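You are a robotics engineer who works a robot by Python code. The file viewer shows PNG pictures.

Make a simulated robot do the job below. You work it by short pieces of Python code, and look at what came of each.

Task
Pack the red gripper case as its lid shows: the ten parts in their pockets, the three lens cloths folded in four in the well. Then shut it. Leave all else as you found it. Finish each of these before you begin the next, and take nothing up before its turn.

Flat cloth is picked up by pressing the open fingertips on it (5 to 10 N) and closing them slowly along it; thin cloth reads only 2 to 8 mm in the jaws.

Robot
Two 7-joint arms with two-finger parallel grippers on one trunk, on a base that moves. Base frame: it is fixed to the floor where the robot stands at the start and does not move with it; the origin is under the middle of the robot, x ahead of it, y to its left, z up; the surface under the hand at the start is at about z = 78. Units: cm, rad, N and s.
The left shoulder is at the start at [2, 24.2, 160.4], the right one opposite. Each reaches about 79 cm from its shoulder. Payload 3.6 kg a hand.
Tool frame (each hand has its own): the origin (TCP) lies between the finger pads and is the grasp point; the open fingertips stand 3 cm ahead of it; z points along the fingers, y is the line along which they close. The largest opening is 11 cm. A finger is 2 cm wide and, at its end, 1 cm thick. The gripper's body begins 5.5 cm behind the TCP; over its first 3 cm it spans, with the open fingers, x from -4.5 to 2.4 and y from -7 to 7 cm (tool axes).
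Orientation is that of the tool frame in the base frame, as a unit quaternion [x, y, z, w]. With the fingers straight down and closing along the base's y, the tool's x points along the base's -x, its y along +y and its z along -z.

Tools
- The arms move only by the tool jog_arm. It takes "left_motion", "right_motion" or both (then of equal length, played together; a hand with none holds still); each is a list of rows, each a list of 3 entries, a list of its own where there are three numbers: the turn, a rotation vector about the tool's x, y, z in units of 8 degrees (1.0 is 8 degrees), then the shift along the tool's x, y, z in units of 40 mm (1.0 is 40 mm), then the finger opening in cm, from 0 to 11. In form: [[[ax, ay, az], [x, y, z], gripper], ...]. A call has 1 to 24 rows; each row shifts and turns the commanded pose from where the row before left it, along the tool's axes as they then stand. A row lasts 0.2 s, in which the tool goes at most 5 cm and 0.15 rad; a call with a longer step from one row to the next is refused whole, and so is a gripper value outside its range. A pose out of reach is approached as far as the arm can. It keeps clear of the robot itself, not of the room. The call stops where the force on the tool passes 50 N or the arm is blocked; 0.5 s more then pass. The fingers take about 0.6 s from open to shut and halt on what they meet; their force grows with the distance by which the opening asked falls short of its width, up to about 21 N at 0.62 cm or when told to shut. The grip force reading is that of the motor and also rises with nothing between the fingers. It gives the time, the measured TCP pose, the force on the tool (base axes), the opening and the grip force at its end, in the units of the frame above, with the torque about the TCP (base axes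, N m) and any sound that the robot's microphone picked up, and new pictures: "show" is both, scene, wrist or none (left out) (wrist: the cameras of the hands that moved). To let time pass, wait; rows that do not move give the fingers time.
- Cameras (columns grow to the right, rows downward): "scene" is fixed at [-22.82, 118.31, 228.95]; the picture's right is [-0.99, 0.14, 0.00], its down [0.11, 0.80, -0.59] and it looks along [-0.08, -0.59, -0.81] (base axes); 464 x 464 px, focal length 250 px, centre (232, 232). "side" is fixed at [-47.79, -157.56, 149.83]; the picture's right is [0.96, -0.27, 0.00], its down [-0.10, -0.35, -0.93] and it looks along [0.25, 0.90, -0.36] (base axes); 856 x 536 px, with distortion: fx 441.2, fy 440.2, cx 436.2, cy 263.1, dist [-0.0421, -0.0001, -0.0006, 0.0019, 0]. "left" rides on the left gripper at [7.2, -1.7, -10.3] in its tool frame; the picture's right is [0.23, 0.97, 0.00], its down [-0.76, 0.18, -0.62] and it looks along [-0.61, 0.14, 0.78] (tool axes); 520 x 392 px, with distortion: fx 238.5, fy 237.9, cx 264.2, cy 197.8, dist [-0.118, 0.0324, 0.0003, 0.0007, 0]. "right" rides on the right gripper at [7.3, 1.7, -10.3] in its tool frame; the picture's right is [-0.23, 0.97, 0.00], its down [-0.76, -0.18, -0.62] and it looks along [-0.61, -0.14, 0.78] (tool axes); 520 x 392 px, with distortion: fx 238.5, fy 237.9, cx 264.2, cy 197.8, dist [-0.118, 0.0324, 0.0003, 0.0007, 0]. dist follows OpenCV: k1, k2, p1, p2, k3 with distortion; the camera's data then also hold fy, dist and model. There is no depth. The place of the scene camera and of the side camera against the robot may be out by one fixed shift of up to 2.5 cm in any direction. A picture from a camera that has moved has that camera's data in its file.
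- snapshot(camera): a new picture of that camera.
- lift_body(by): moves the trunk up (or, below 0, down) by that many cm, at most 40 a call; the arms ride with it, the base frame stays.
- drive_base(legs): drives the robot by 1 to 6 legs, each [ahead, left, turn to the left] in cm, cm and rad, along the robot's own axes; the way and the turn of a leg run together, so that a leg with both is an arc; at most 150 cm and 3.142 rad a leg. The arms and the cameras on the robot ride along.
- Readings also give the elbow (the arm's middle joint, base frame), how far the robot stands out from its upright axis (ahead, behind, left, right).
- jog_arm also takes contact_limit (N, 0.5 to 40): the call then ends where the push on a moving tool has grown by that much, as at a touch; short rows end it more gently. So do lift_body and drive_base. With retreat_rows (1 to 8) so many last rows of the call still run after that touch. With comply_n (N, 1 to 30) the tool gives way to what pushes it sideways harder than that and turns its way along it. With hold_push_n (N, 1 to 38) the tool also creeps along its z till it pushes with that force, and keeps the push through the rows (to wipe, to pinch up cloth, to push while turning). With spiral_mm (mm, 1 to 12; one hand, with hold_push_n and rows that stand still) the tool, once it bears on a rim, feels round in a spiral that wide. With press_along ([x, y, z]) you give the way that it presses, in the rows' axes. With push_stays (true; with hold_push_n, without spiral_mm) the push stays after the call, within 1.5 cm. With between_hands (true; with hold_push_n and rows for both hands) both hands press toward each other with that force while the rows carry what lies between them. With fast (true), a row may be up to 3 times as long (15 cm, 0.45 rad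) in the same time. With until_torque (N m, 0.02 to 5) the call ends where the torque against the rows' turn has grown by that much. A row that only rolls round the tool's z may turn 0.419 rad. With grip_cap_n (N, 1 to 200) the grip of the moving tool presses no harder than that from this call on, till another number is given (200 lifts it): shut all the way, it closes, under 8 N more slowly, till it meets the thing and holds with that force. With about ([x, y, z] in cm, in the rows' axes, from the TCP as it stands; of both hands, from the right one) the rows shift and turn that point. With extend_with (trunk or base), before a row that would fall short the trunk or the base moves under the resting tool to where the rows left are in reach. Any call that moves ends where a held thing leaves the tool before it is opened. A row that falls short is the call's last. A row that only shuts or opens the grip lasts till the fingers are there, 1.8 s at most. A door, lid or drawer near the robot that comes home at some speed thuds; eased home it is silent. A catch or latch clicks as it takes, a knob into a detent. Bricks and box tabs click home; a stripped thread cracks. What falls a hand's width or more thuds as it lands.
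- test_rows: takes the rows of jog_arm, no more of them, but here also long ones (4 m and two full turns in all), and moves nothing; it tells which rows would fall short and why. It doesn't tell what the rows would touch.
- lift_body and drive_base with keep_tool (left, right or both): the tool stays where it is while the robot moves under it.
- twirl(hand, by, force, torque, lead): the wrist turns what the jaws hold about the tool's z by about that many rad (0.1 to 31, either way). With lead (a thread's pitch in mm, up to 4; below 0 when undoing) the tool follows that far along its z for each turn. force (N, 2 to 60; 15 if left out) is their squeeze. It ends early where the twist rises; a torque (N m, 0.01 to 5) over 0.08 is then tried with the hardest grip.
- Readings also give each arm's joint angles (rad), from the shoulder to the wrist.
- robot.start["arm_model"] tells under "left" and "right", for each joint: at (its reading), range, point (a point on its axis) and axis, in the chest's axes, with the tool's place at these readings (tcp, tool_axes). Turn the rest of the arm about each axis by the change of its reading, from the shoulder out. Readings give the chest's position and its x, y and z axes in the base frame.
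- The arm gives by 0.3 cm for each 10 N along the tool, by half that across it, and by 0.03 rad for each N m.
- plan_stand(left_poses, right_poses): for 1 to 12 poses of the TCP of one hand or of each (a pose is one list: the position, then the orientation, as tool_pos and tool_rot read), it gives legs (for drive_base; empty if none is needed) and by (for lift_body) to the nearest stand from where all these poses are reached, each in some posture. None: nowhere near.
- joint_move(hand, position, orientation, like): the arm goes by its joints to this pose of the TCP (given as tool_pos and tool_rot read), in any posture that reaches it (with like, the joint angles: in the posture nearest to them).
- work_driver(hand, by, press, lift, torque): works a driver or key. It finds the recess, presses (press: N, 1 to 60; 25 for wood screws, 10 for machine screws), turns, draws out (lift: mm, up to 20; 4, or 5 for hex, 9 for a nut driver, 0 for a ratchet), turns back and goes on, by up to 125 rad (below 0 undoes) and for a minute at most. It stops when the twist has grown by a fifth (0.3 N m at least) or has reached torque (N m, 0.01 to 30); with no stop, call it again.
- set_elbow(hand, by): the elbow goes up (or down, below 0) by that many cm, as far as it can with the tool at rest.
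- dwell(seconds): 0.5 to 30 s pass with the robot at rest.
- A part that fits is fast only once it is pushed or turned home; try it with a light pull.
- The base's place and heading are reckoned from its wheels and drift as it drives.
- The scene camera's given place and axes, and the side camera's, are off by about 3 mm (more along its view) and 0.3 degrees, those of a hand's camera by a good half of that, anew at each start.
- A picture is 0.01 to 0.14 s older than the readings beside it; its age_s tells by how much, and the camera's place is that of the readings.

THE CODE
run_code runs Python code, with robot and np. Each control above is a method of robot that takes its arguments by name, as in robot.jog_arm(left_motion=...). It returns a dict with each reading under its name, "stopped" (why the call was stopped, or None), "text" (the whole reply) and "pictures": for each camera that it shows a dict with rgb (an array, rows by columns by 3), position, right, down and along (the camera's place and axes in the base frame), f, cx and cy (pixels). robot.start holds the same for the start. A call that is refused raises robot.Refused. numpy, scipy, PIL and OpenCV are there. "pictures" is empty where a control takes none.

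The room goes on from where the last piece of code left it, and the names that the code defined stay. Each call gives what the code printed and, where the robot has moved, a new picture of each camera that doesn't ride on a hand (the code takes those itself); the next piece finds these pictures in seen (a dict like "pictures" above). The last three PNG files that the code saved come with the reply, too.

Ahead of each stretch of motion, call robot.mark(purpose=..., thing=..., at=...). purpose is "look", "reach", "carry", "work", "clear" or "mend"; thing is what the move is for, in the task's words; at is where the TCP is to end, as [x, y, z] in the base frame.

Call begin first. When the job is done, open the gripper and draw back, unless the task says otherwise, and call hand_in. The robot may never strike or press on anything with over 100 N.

Request:
begin()

```text
The code runs in /workdir/runs/start0.
t: 0.0
left_tool_pos: [28.49, -3.65, 107.75]
left_tool_rot: [-0.001, 1.0, -0.002, 0.003]
left_contact_force: [0.0, 0.0, 0.0]
left_wrist_torque: [0.0, 0.0, 0.0]
left_width: 10.98
left_grasp_force: 0.0
left_joint angles: [0.225, -0.093, -0.923, 1.323, 0.707, -1.852, 1.503]
left_elbow: [10.59, 19.0, 130.69]
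right_tool_pos: [35.85, -44.37, 111.64]
right_tool_rot: [0.003, 1.0, -0.003, -0.003]
right_contact_force: [0.0, 0.0, 0.0]
right_wrist_torque: [0.0, 0.0, 0.0]
right_width: 10.98
right_grasp_force: 0.1
right_joint angles: [0.318, 0.972, -0.737, 1.419, 1.421, -1.412, 0.681]
right_elbow: [10.09, -48.9, 142.88]
trunk travel left (down, up): [-71.7, 4.6]
robot x, y, heading: [-0.15, -0.05, -0.003]
stands out: [42.0, 27.0, 30.0, 56.0]
chest position: [0.07, -0.05, 160.4]
chest axes: [[1.0, 0.0, -0.0009], [0.0, 1.0, 0.0002], [0.0009, -0.0002, 1.0]]
at 0 s; pictures: scene, side
```

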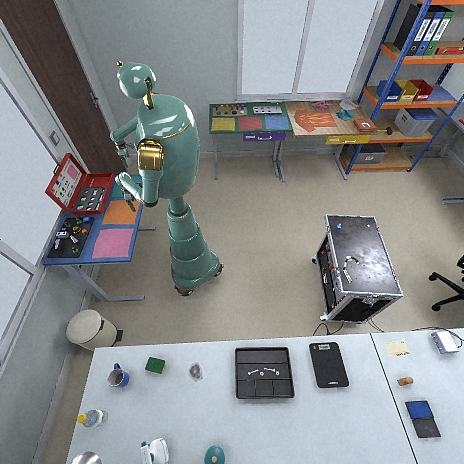

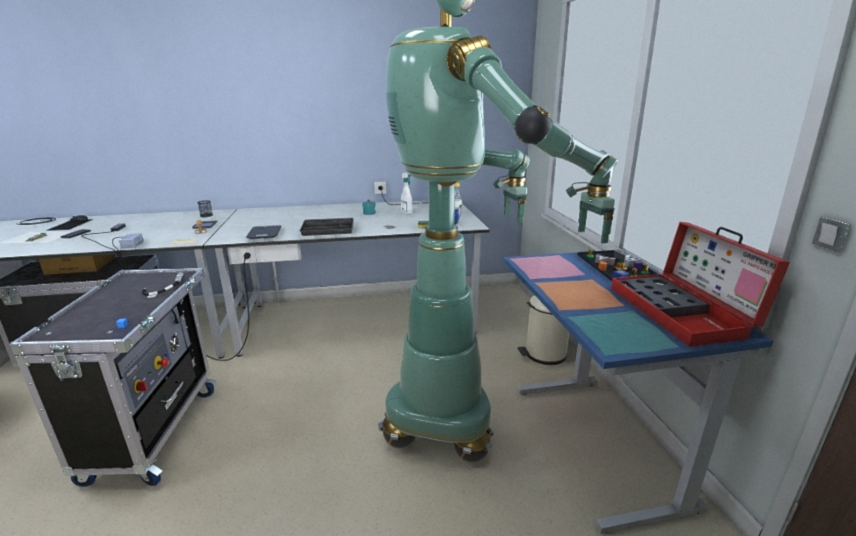

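```python
import numpy as np, cv2, json
from PIL import Image
print(robot.start.keys())
print({k:v for k,v in robot.start.items() if k not in('pictures','text')})
P={}
for c in ['scene','side','left','right']:
    r=robot.snapshot(camera=c)
    P[c]=r['pictures'][c]
    print(c,{k:v for k,v in P[c].items() if k!='rgb'})
def crop(p,box,s,name):
    im=p['rgb'] if isinstance(p,dict) else p
    x0,y0,x1,y1=box
    o=cv2.resize(np.ascontiguousarray(im[y0:y1,x0:x1]),None,fx=s,fy=s,interpolation=cv2.INTER_CUBIC)
    Image.fromarray(o).save(name)
crop(P['side'],(490,200,800,380),4,'a.png')
crop(P['left'],(0,0,520,392),2,'b.png')
crop(P['right'],(0,0,520,392),2,'c.png')
```

```text
dict_keys(['stopped', 'text', 't', 'left_tool_pos', 'left_tool_rot', 'left_contact_force', 'left_wrist_torque', 'left_width', 'left_grasp_force', 'left_joint angles', 'left_elbow', 'right_tool_pos', 'right_tool_rot', 'right_contact_force', 'right_wrist_torque', 'right_width', 'right_grasp_force', 'right_joint angles', 'right_elbow', 'trunk travel left (down, up)', 'robot x, y, heading', 'stands out', 'chest position', 'chest axes', 'pictures', 'arm_model'])
{'stopped': None, 't': 0.0, 'left_tool_pos': [28.49, -3.65, 107.75], 'left_tool_rot': [-0.001, 1.0, -0.002, 0.003], 'left_contact_force': [0.0, 0.0, 0.0], 'left_wrist_torque': [0.0, 0.0, 0.0], 'left_width': 10.98, 'left_grasp_force': 0.0, 'left_joint angles': [0.225, -0.093, -0.923, 1.323, 0.707, -1.852, 1.503], 'left_elbow': [10.59, 19.0, 130.69], 'right_tool_pos': [35.85, -44.37, 111.64], 'right_tool_rot': [0.003, 1.0, -0.003, -0.003], 'right_contact_force': [0.0, 0.0, 0.0], 'right_wrist_torque': [0.0, 0.0, 0.0], 'right_width': 10.98, 'right_grasp_force': 0.1, 'right_joint angles': [0.318, 0.972, -0.737, 1.419, 1.421, -1.412, 0.681], 'right_elbow':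 [10.09, -48.9, 142.88], 'trunk travel left (down, up)': [-71.7, 4.6], 'robot x, y, heading': [-0.15, -0.05, -0.003], 'stands out': [42.0, 27.0, 30.0, 56.0], 'chest position': [0.07, -0.05, 160.4], 'chest axes': [[1.0, 0.0, -0.0009], [0.0, 1.0, 0.0002], [0.0009, -0.0002, 1.0]], 'arm_model': {'left': {'at': [0.22515, -0.0932, -0.92293, 1.32348, 0.70738, -1.8511, 1.50343], 'range': [[-1.15192, 2.96706], [-0.40143, 2.56563], [-2.56563, 2.56563], [0.03491, 2.51327], [-2.86234, 2.86234], [-2.86234, 2.86234], [-3.00197, 3.00197]], 'point': [[1.96, 17.4, 0.02], [1.96, 24.21, 0.02], [4.04, 23.33, -9.06], [10.57, 18.98, -29.65], [16.4, 11.98, -32.88], [28.32, -3.54, -33.59], [28.35, -3.56, -39.09]], 'axis': [[0.0, -1.0, 0.0002], [0.9747, 0.0001, 0.2235], [-0.2225, 0.0933, 0.9705], [-0.7897, -0.601, -0.1233], [-0.6088, 0.7925, 0.0364], [-0.8669, -0.0575, 0.4951], [-0.0061, 0.0033, 1.0]], 'slides': [False, False, False, False, False, False, False], 'tcp': [28.44, -3.6, -52.59], 'tool_axes': [[-1.0, -0.0011, -0.0061], [-0.0011, 1.0, -0.0034], [0.0061, -0.0033, -1.0]]}, 'right': {'at': [0.31852, 0.97285, -0.7374, 1.41808, 1.4207, -1.41145, 0.68138], 'range': [[-1.15192, 2.96706], [-0.40143, 2.56563], [-2.56563, 2.56563], [0.03491, 2.51327], [-2.86234, 2.86234], [-2.86234, 2.86234], [-3.00197, 3.00197]], 'point': [[1.96, -17.33, 0.03], [1.96, -24.13, 0.03], [3.61, -31.87, -4.97], [10.02, -48.82, -17.51], [18.38, -49.08, -22.36], [35.88, -44.22, -29.68], [35.86, -44.25, -35.18]], 'axis': [[0.0, -1.0, 0.0002], [-0.9496, -0.0001, -0.3134], [0.1764, -0.8266, -0.5345], [0.4467, -0.4166, 0.7918], [0.8937, 0.2483, -0.3736], [0.5399, -0.6785, -0.4981], [-0.0034, -0.0058, -1.0]], 'slides': [False, False, False, False, False, False, False], 'tcp': [35.81, -44.33, -48.68], 'tool_axes': [[-1.0, 0.0056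, 0.0034], [0.0056, 1.0, -0.0058], [-0.0034, -0.0058, -1.0]]}}}
scene {'position': array([-22.82, 118.31, 228.95]), 'right': array([-0.9908,  0.1356,  0.    ]), 'down': array([ 0.1094,  0.7995, -0.5906]), 'along': array([-0.0801, -0.5851, -0.807 ]), 'f': 250.5, 'cx': 232.0, 'cy': 232.0, 'age_s': 0.107}
side {'position': array([ -47.79, -157.56,  149.83]), 'right': array([ 0.9625, -0.2714,  0.    ]), 'down': array([-0.0976, -0.3462, -0.9331]), 'along': array([ 0.2532,  0.898 , -0.3597]), 'f': 441.2, 'cx': 436.2, 'cy': 263.1, 'fy': 440.2, 'dist': array([-0.0421, -0.0001, -0.0006,  0.0019,  0.    ]), 'model': 'radial', 'age_s': 0.071}
left {'position': array([ 21.22,  -5.24, 118.08]), 'right': array([-0.2289,  0.9735, -0.0027]), 'down': array([0.7585, 0.1801, 0.6263]), 'along': array([ 0.6102,  0.1412, -0.7796]), 'f': 238.5, 'cx': 264.2, 'cy': 197.8, 'fy': 237.9, 'dist': array([-0.118 ,  0.0324,  0.0003,  0.0007,  0.    ]), 'model': 'radial', 'age_s': 0.023}
right {'position': array([ 28.6 , -42.56, 121.89]), 'right': array([ 0.2321,  0.9727, -0.0054]), 'down': array([ 0.7637, -0.1788,  0.6204]), 'along': array([ 0.6025, -0.1481, -0.7843]), 'f': 238.5, 'cx': 264.2, 'cy': 197.8, 'fy': 237.9, 'dist': array([-0.118 ,  0.0324,  0.0003,  0.0007,  0.    ]), 'model': 'radial', 'age_s': 0.045}
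at 0 s; pictures: a.png, b.png, c.png
```

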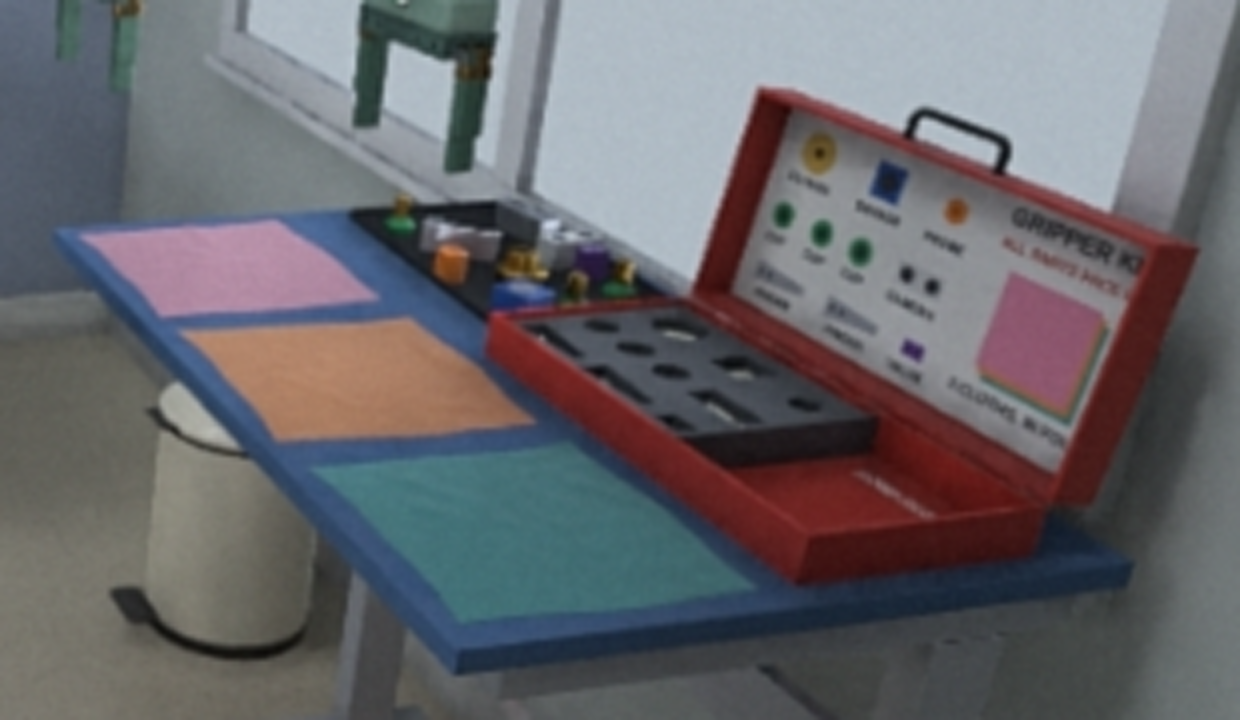

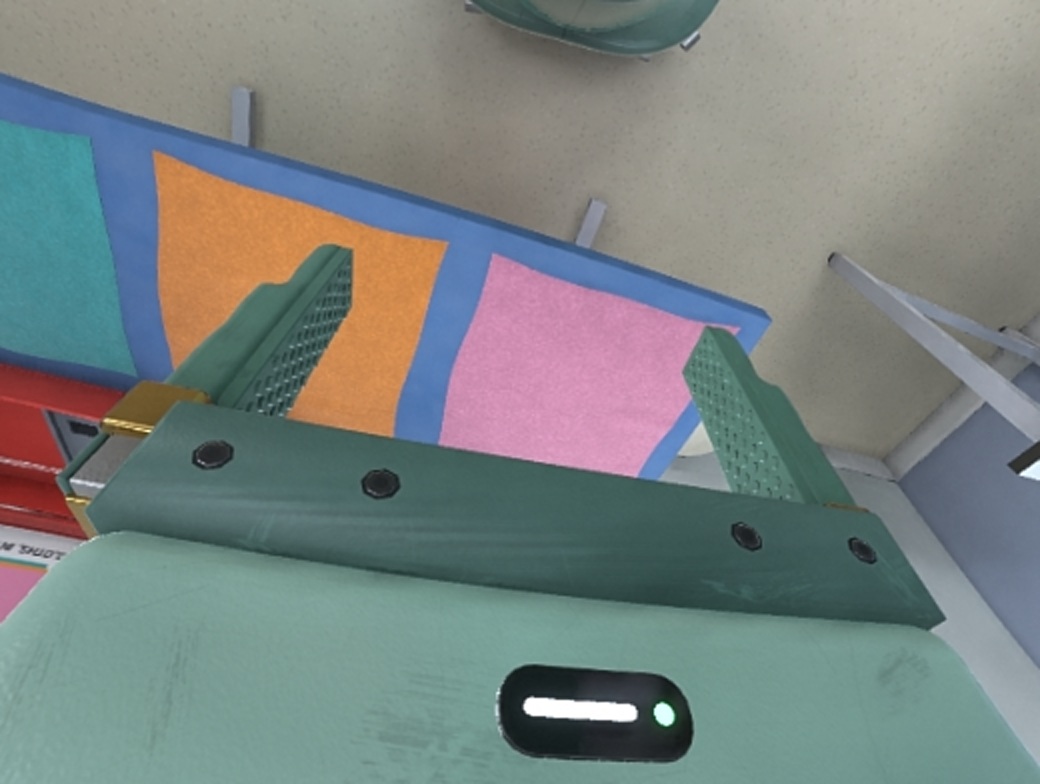

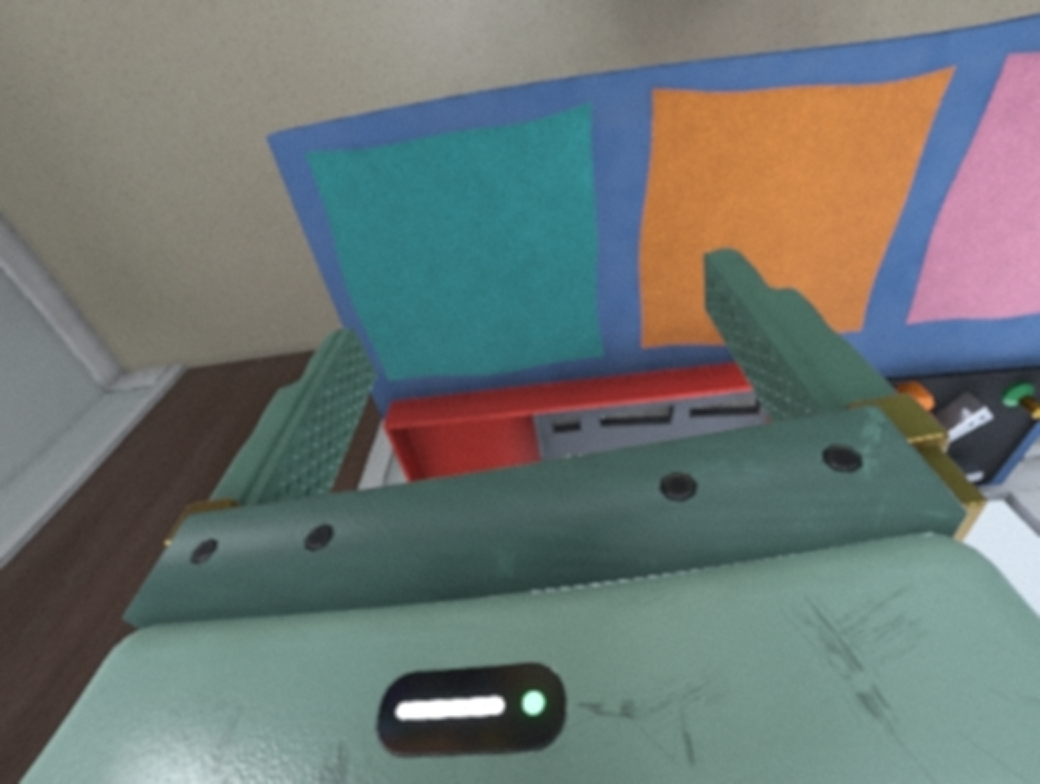

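```python
from scipy.spatial.transform import Rotation as Rot, Slerp
def Kd(p):
    K=np.array([[p['f'],0,p['cx']],[0,p.get('fy',p['f']),p['cy']],[0,0,1.]])
    d=np.array(p.get('dist',np.zeros(5)),float)
    return K,d
def RC(p):
    R=np.array([p['right'],p['down'],p['along']],float)
    u,s,vt=np.linalg.svd(R); return u@vt
def proj(p,X):
    X=np.asarray(X,float); sh=X.shape[:-1]
    Xc=(X.reshape(-1,3)-p['position'])@RC(p).T
    K,d=Kd(p)
    z=np.where(Xc[:,2]>1e-3,Xc[:,2],1e-3)
    x=Xc[:,0]/z;y=Xc[:,1]/z
    r2=x*x+y*y
    k=1+d[0]*r2+d[1]*r2*r2+d[4]*r2**3
    xd=x*k+2*d[2]*x*y+d[3]*(r2+2*x*x); yd=y*k+d[2]*(r2+2*y*y)+2*d[3]*x*y
    return np.stack([K[0,0]*xd+K[0,2],K[1,1]*yd+K[1,2]],-1).reshape(sh+(2,))
def ray(p,uv):
    K,d=Kd(p)
    n=cv2.undistortPointsIter(np.array(uv,float).reshape(-1,1,2),K,d,None,None,(3,100,1e-9)).reshape(-1,2)
    v=np.c_[n,np.ones(len(n))]@RC(p)
    return v/np.linalg.norm(v,axis=1,keepdims=True)
def onz(p,uv,z):
    v=ray(p,uv); t=(z-p['position'][2])/v[:,2]
    return p['position']+v*t[:,None]
def tri(obs):
    A=np.zeros((3,3));b=np.zeros(3)
    for p,uv in obs:
        v=ray(p,uv)[0];M=np.eye(3)-np.outer(v,v);A+=M;b+=M@p['position']
    X=np.linalg.solve(A,b)
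    return X,[np.round(proj(p,X)-uv,1) for p,uv in obs]
def ortho(p,z,xr,yr,s,name=None,grid=5,ret=False):
    # up = +x, left = +y
    xs=xr[1]-(np.arange(int((xr[1]-xr[0])*s))+.5)/s
    ys=yr[1]-(np.arange(int((yr[1]-yr[0])*s))+.5)/s
    X,Y=np.meshgrid(xs,ys,indexing='ij')
    uv=proj(p,np.stack([X,Y,np.full_like(X,z)],-1)).astype(np.float32)
    o=cv2.remap(np.ascontiguousarray(p['rgb']),uv[...,0],uv[...,1],cv2.INTER_CUBIC)
    if grid:
        o2=o.copy()
        for x in np.arange(np.ceil(xr[0]/grid)*grid,xr[1],grid):
            r=int(round((xr[1]-x)*s-.5)); cv2.line(o2,(0,r),(o.shape[1],r),(255,255,255),1)
        for y in np.arange(np.ceil(yr[0]/grid)*grid,yr[1],grid):
            c=int(round((yr[1]-y)*s-.5)); cv2.line(o2,(c,0),(c,o.shape[0]),(255,255,255),1)
        o=cv2.addWeighted(o,.75,o2,.25,0)
        for x in np.arange(np.ceil(xr[0]/grid)*grid,xr[1],grid):
            r=int(round((xr[1]-x)*s-.5)); cv2.putText(o,'%g'%x,(2,r-2),0,.4,(255,255,0),1)
        for y in np.arange(np.ceil(yr[0]/grid)*grid,yr[1],grid):
            c=int(round((yr[1]-y)*s-.5)); cv2.putText(o,'%g'%y,(c+2,12),0,.4,(255,255,0),1)
    if name: Image.fromarray(o).save(name)
    return o
crop(P['scene'],(30,140,160,280),7,'a.png')
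ortho(P['side'],78,(10,90),(-70,50),10,'b.png')
ortho(P['right'],78,(10,90),(-70,50),10,'c.png')
```

```text
at 0 s; pictures: a.png, b.png, c.png
```

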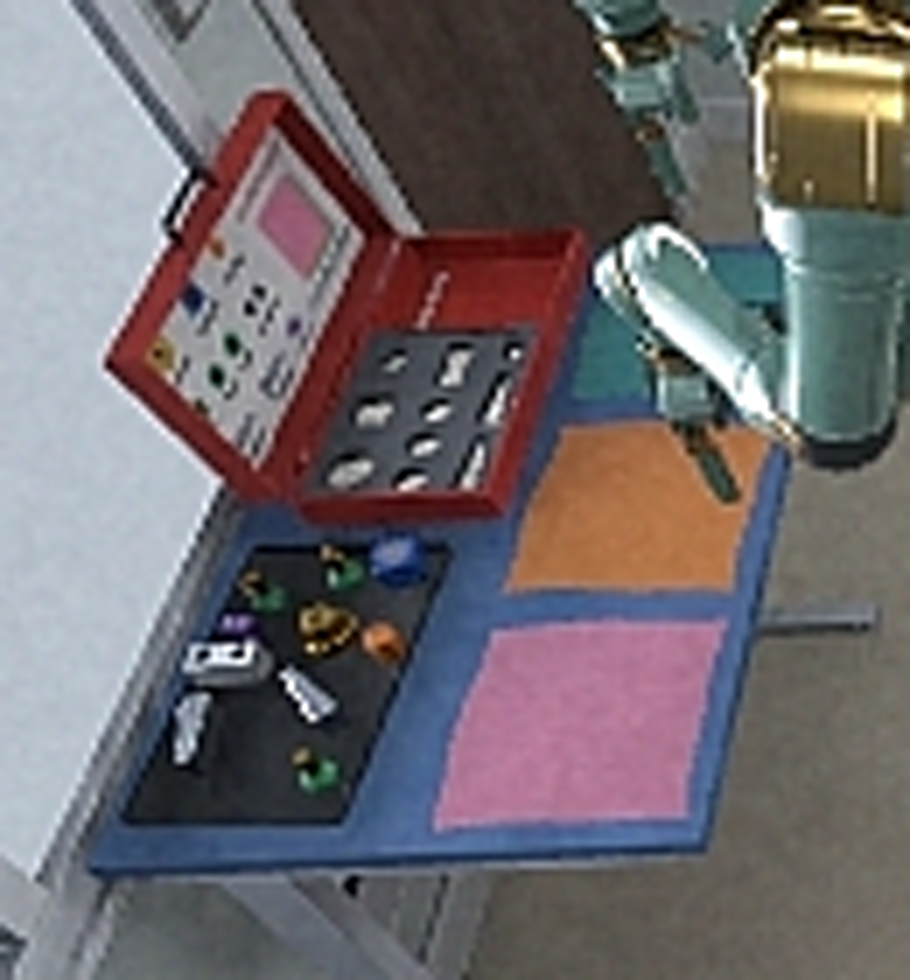

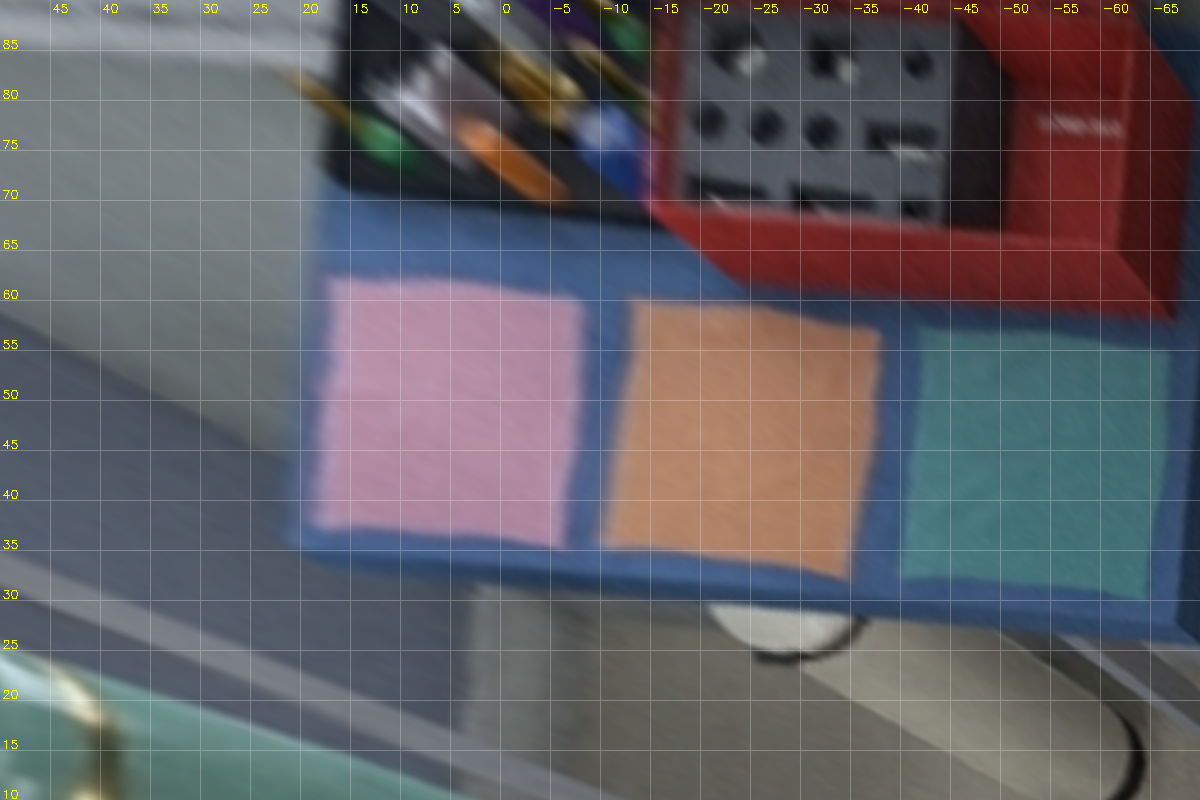

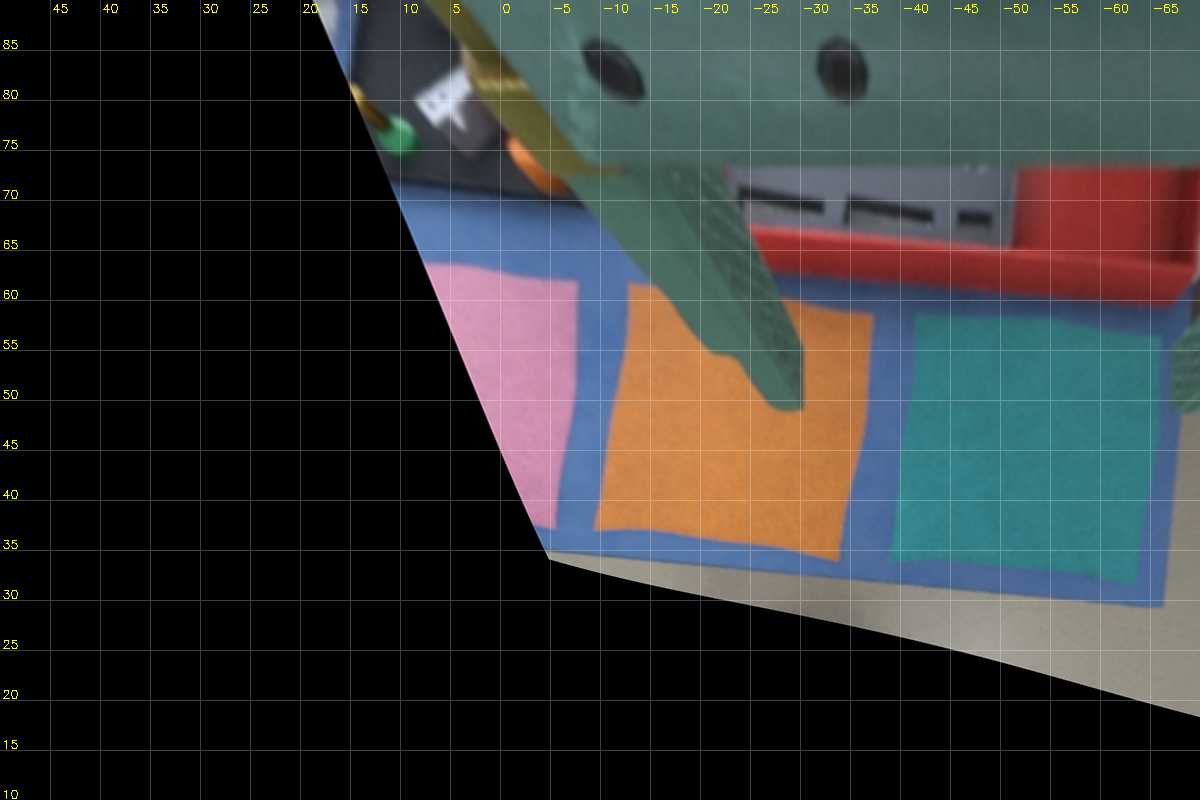

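```python
crop(P['side'],(660,210,800,340),8,'a.png')
crop(P['side'],(570,235,680,295),11,'b.png')
ortho(P['scene'],80,(25,110),(-75,30),11,'c.png')
```

```text
at 0 s; pictures: a.png, b.png, c.png
```

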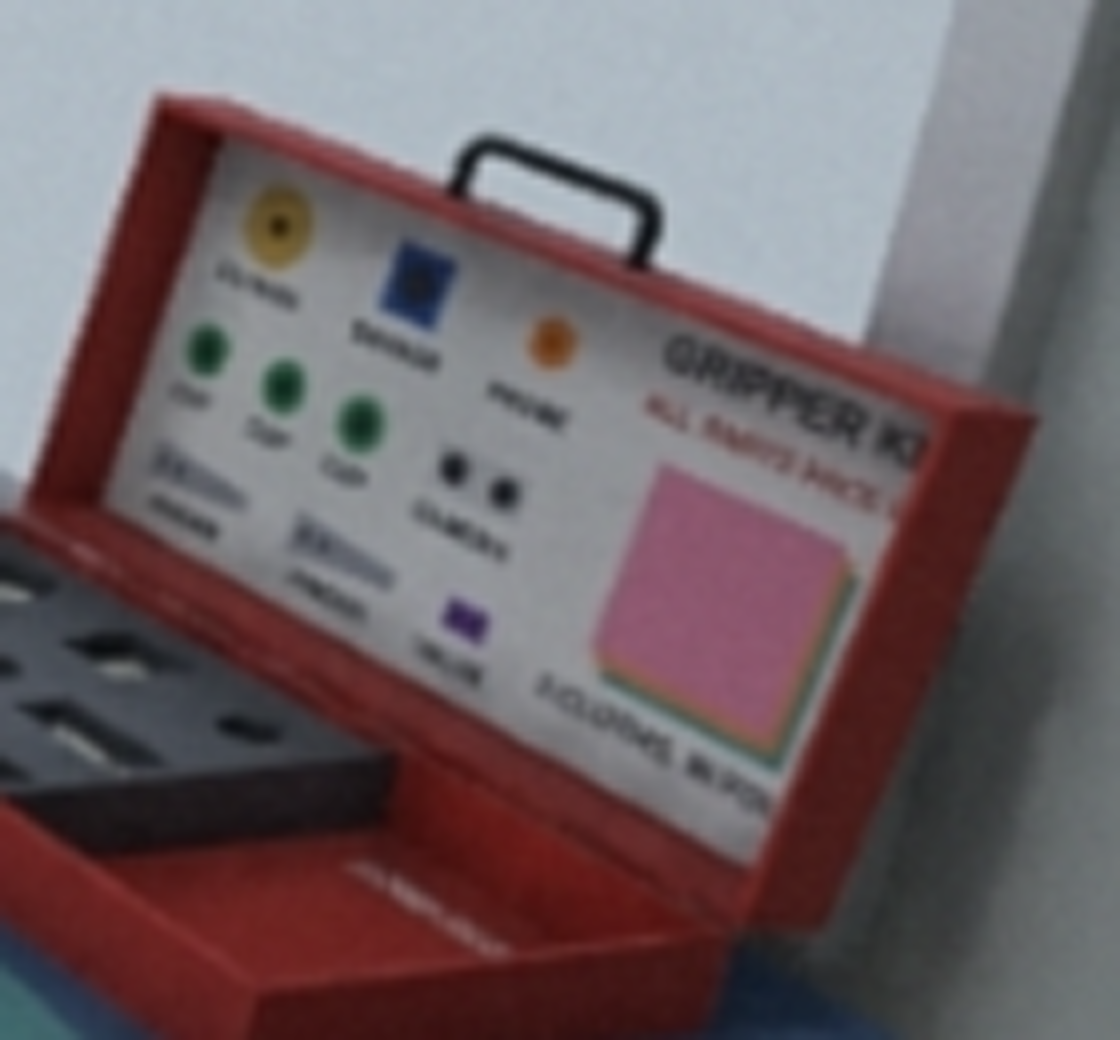

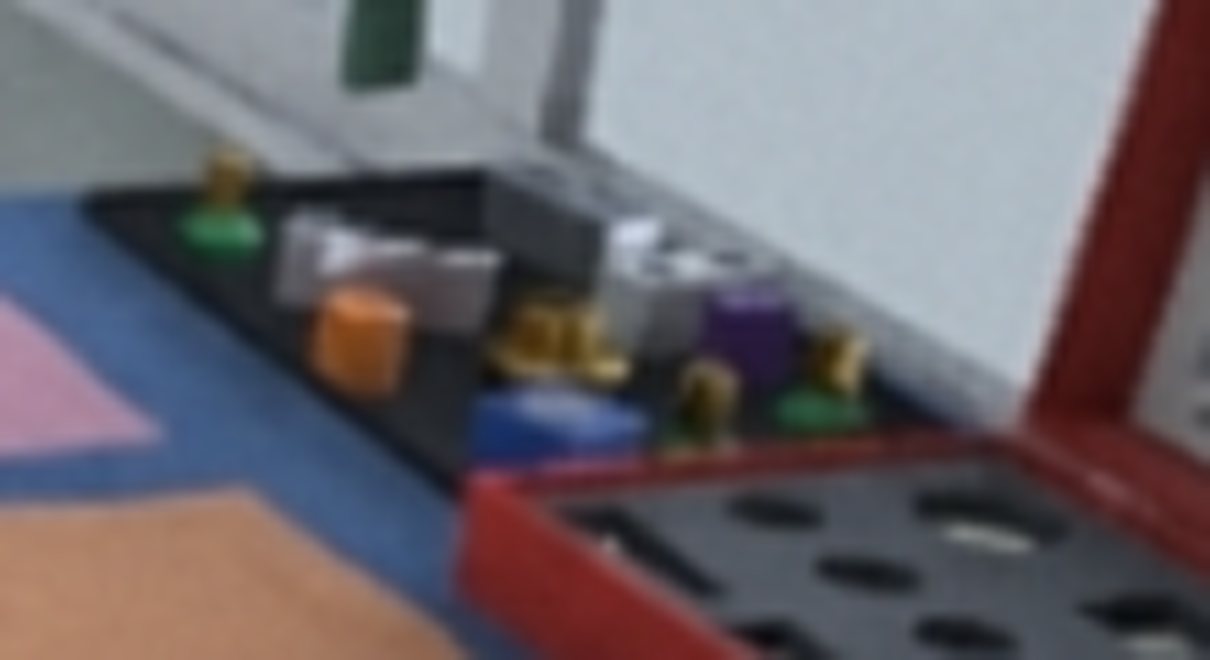

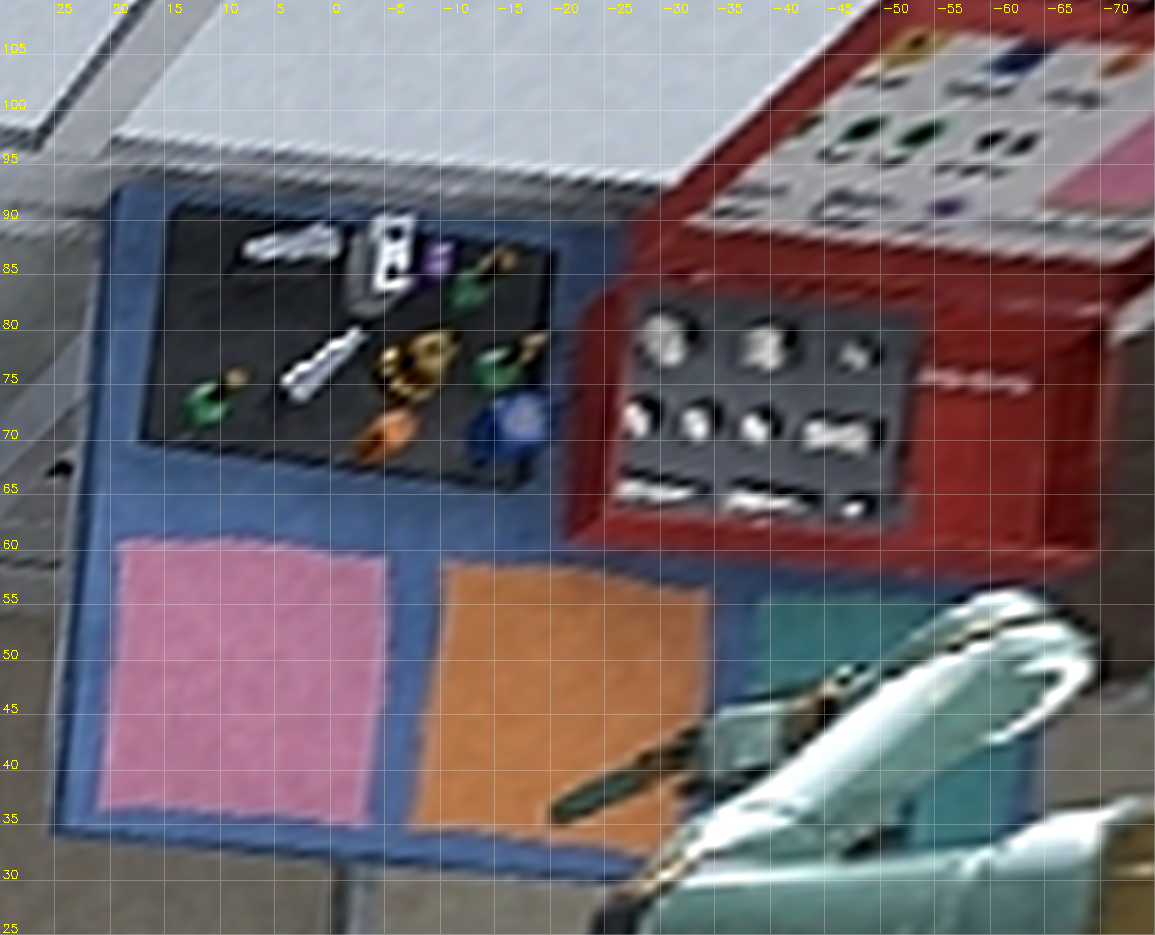

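```python
# cloth corners seen by both hand cameras
L,Rr,S,Sc=P['left'],P['right'],P['side'],P['scene']
pairs={'or_fr':((152/2,151/2),(653/2,88/2)),'or_fl':((448/2,241/2),(956/2,66/2)),'gr_fl':((91/2,136/2),(592/2,104/2)),'pk_fr':((493/2,253/2),(1008/2,53/2)),'gr_bl':((136/2,375/2),(604/2,356/2))}
for k,(a,b) in pairs.items():
    print(k,tri([(L,np.array(a)-.25),(Rr,np.array(b)-.25)]))
print('feet',onz(L,[(243/2,89/2),(598/2,200/2),(832/2,258/2)],3))
print('side feet',onz(S,[(600,525),(522,390),(690,510),(590,380)],3))
crop(S,(350,100,800,536),2.4,'a.png')
crop(Sc,(40,170,240,350),5,'b.png')
ortho(S,2,(-40,110),(-90,70),6,'c.png',grid=10)
```

```text
or_fr (array([ 34.1565991 , -33.73506966,  78.21097206]), [array([-0.8, -2.7]), array([0.9, 2.5])])
or_fl (array([37.30652875, -8.84180026, 77.53608295]), [array([-0.1, -1.6]), array([0.3, 1.7])])
gr_fl (array([ 34.17191134, -38.74237369,  77.96589256]), [array([-0.7, -1.8]), array([0.6, 1.5])])
pk_fr (array([37.47753375, -4.81892135, 77.34099583]), [array([-0.1, -2.2]), array([0.4, 2.5])])
gr_bl (array([ 59.03213892, -41.37714936,  78.24003386]), [array([-0.2, -1.9]), array([0.8, 1.7])])
feet [[ 42.63733253 -63.89876299   3.        ]
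 [ 49.57654022  17.99444679   3.        ]
 [ 47.74654141  82.36691696   3.        ]]
side feet [[ 40.57523914 -64.90862365   3.        ]
 [ 48.40868387  16.01207674   3.        ]
 [ 77.24557962 -69.56564257   3.        ]
 [ 88.26811853  13.56479228   3.        ]]
at 0 s; pictures: a.png, b.png, c.png
```

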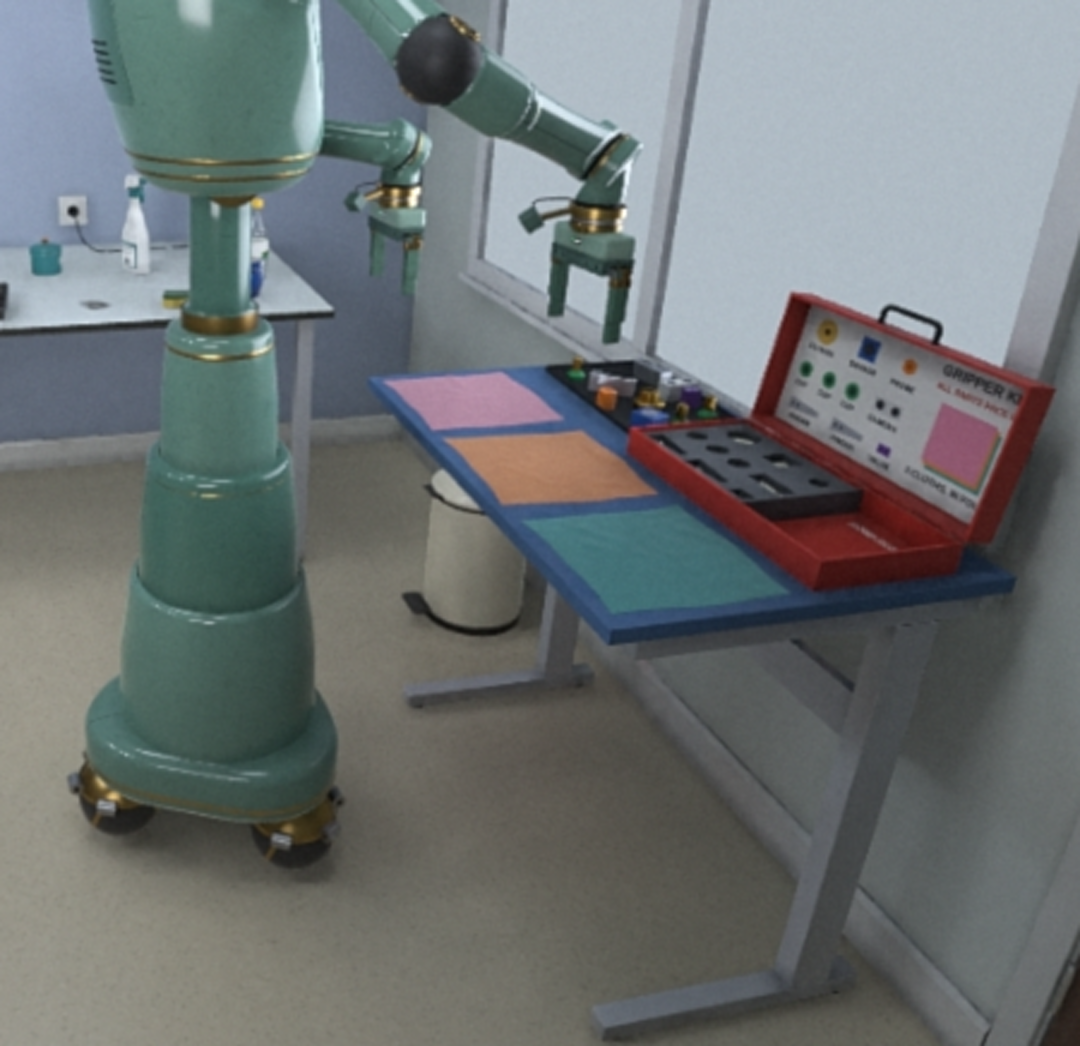

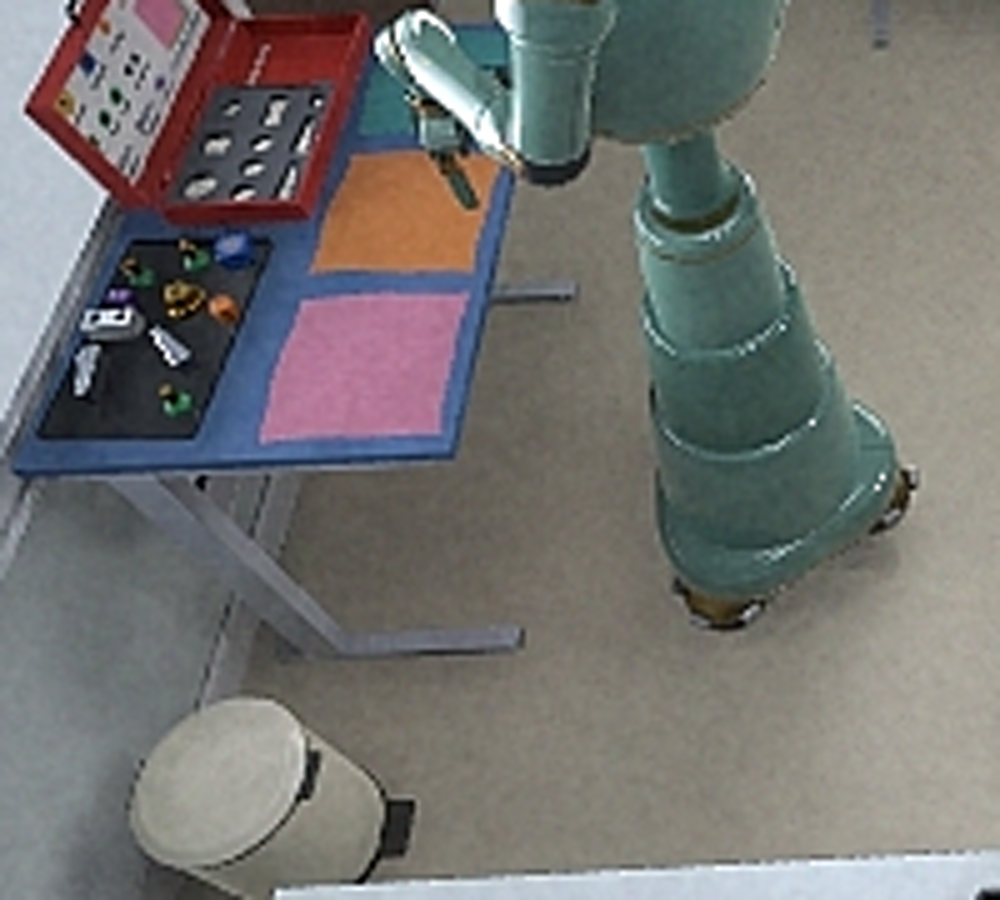

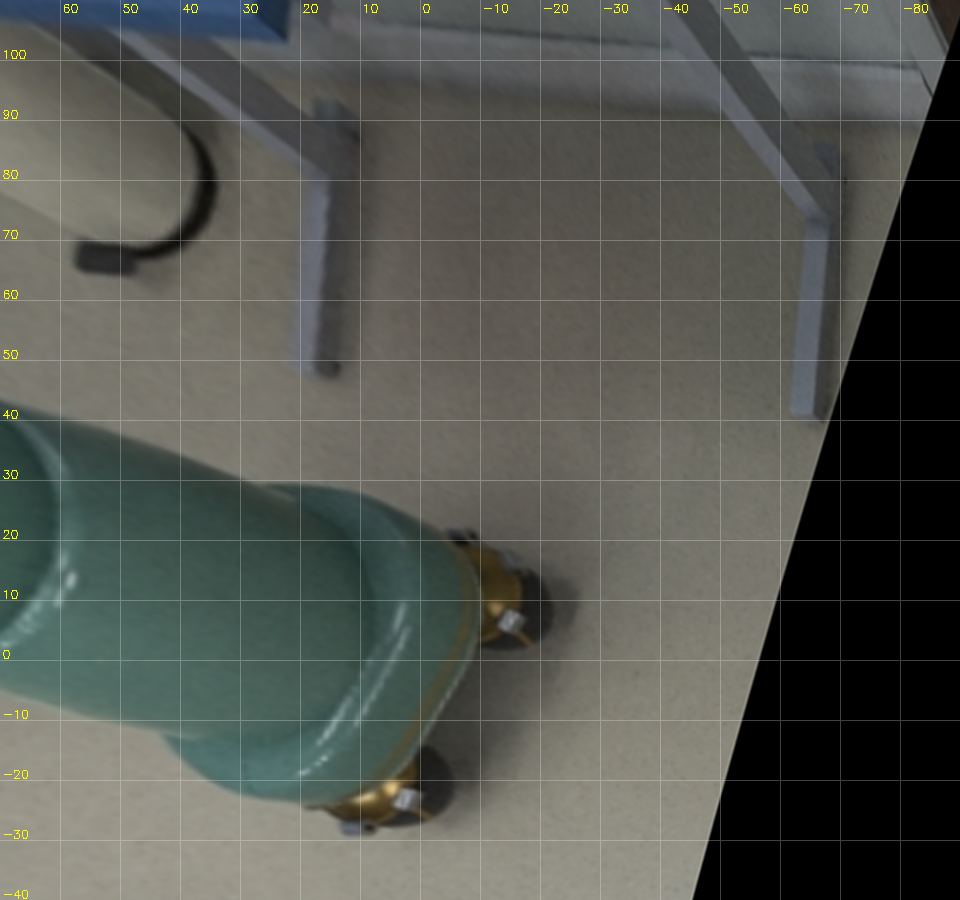

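```python
# elevation view of the robot in the plane through its axis, normal to the side camera's direction
def planeview(p,O,U,V,ur,vr,s,name=None,grid=5):
    O,U,V=map(lambda a:np.array(a,float),(O,U,V))
    us=ur[0]+(np.arange(int((ur[1]-ur[0])*s))+.5)/s
    vs=vr[1]-(np.arange(int((vr[1]-vr[0])*s))+.5)/s
    VV,UU=np.meshgrid(vs,us,indexing='ij')
    uv=proj(p,O+UU[...,None]*U+VV[...,None]*V).astype(np.float32)
    o=cv2.remap(np.ascontiguousarray(p['rgb']),uv[...,0],uv[...,1],cv2.INTER_CUBIC)
    if grid:
        o2=o.copy()
        for v in np.arange(np.ceil(vr[0]/grid)*grid,vr[1],grid):
            r=int(round((vr[1]-v)*s-.5)); cv2.line(o2,(0,r),(o.shape[1],r),(255,255,255),1)
        for u in np.arange(np.ceil(ur[0]/grid)*grid,ur[1],grid):
            c=int(round((u-ur[0])*s-.5)); cv2.line(o2,(c,0),(c,o.shape[0]),(255,255,255),1)
        o=cv2.addWeighted(o,.78,o2,.22,0)
        for v in np.arange(np.ceil(vr[0]/grid)*grid,vr[1],grid):
            r=int(round((vr[1]-v)*s-.5)); cv2.putText(o,'%g'%v,(2,r-2),0,.4,(255,255,0),1)
        for u in np.arange(np.ceil(ur[0]/grid)*grid,ur[1],grid):
            c=int(round((u-ur[0])*s-.5)); cv2.putText(o,'%g'%u,(c+2,12),0,.4,(255,255,0),1)
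    if name: Image.fromarray(o).save(name)
    return o
planeview(S,(0,0,0),(0.957,-0.29,0),(0,0,1),(-40,40),(0,180),6,'a.png',grid=10)
AM=robot.start['arm_model']
def fk(hand,q,full=False):
    m=AM[hand];R=np.eye(3);t=np.zeros(3);pts=[];axs=[]
    for i in range(7):
        a=np.array(m['axis'][i]);a=a/np.linalg.norm(a);p=np.array(m['point'][i])
        pts.append(R@p+t);axs.append(R@a)
        Ri=Rot.from_rotvec(a*(q[i]-m['at'][i])).as_matrix()
        t=R@(p-Ri@p)+t;R=R@Ri
    T=R@np.array(m['tcp'])+t;A=R@np.array(m['tool_axes']).T
    return (T,A,np.array(pts),np.array(axs)) if full else (T,A)
print(fk('left',np.zeros(7),True))
def Rdown(yaw=0):
    return Rot.from_euler('z',yaw).as_matrix()@np.diag([-1.,1,-1])
def pose(p,R): return list(map(float,p))+list(map(float,Rot.from_matrix(R).as_quat()))
pts=[(74,11,83),(87,4,83),(86,-4,83),(84,-12,83),(70,-15,83),(78,-27,84),(77,-45,84),(64,-44,84),(65,-27,84)]
print(robot.plan_stand(left_poses=[pose(p,Rdown()) for p in pts]))
```

```text
(array([  1.98632865,  24.18502649, -78.97436937]), array([[-1.00001916e+00, -2.42133017e-04,  2.28799119e-04],
       [-2.21477457e-04,  1.00000629e+00, -2.56084651e-04],
       [-2.32371210e-04, -3.49423280e-04, -1.00002399e+00]]), array([[ 1.96000000e+00,  1.74000000e+01,  2.00000000e-02],
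       [ 1.96030407e+00,  2.42100000e+01,  1.99656240e-02],
       [ 1.96059588e+00,  2.42006915e+01, -9.33669581e+00],
       [ 4.88144091e+00,  2.42001347e+01, -3.11765714e+01],
       [ 1.96555804e+00,  2.41965231e+01, -4.03917444e+01],
       [ 1.97272393e+00,  2.41890165e+01, -5.99738993e+01],
       [ 1.97558600e+00,  2.41839402e+01, -6.54740144e+01]]), array([[ 0.00000000e+00, -9.99999980e-01,  1.99999996e-04],
       [ 9.99999966e-01,  5.53511550e-05,  2.54717390e-04],
       [-2.09402182e-04,  2.37138560e-04,  9.99999950e-01],
       [ 1.28066264e-04, -9.99999970e-01,  2.09466924e-04],
       [-3.02860479e-04,  2.20687855e-04,  9.99999930e-01],
       [-9.76937636e-06, -8.65781865e-01,  5.00421584e-01],
       [-2.28793616e-04,  2.56078492e-04,  9.99999941e-01]]))
{'stopped': None, 'text': 'legs: [[22.5, -30.0, 0.0], [0.0, 0.0, -0.524]]\nby: -50.0', 'legs': [[22.5, -30.0, 0.0], [0.0, 0.0, -0.524]], 'by': -50.0, 'pictures': {}}
at 0 s; pictures: scene, side, a.png
```

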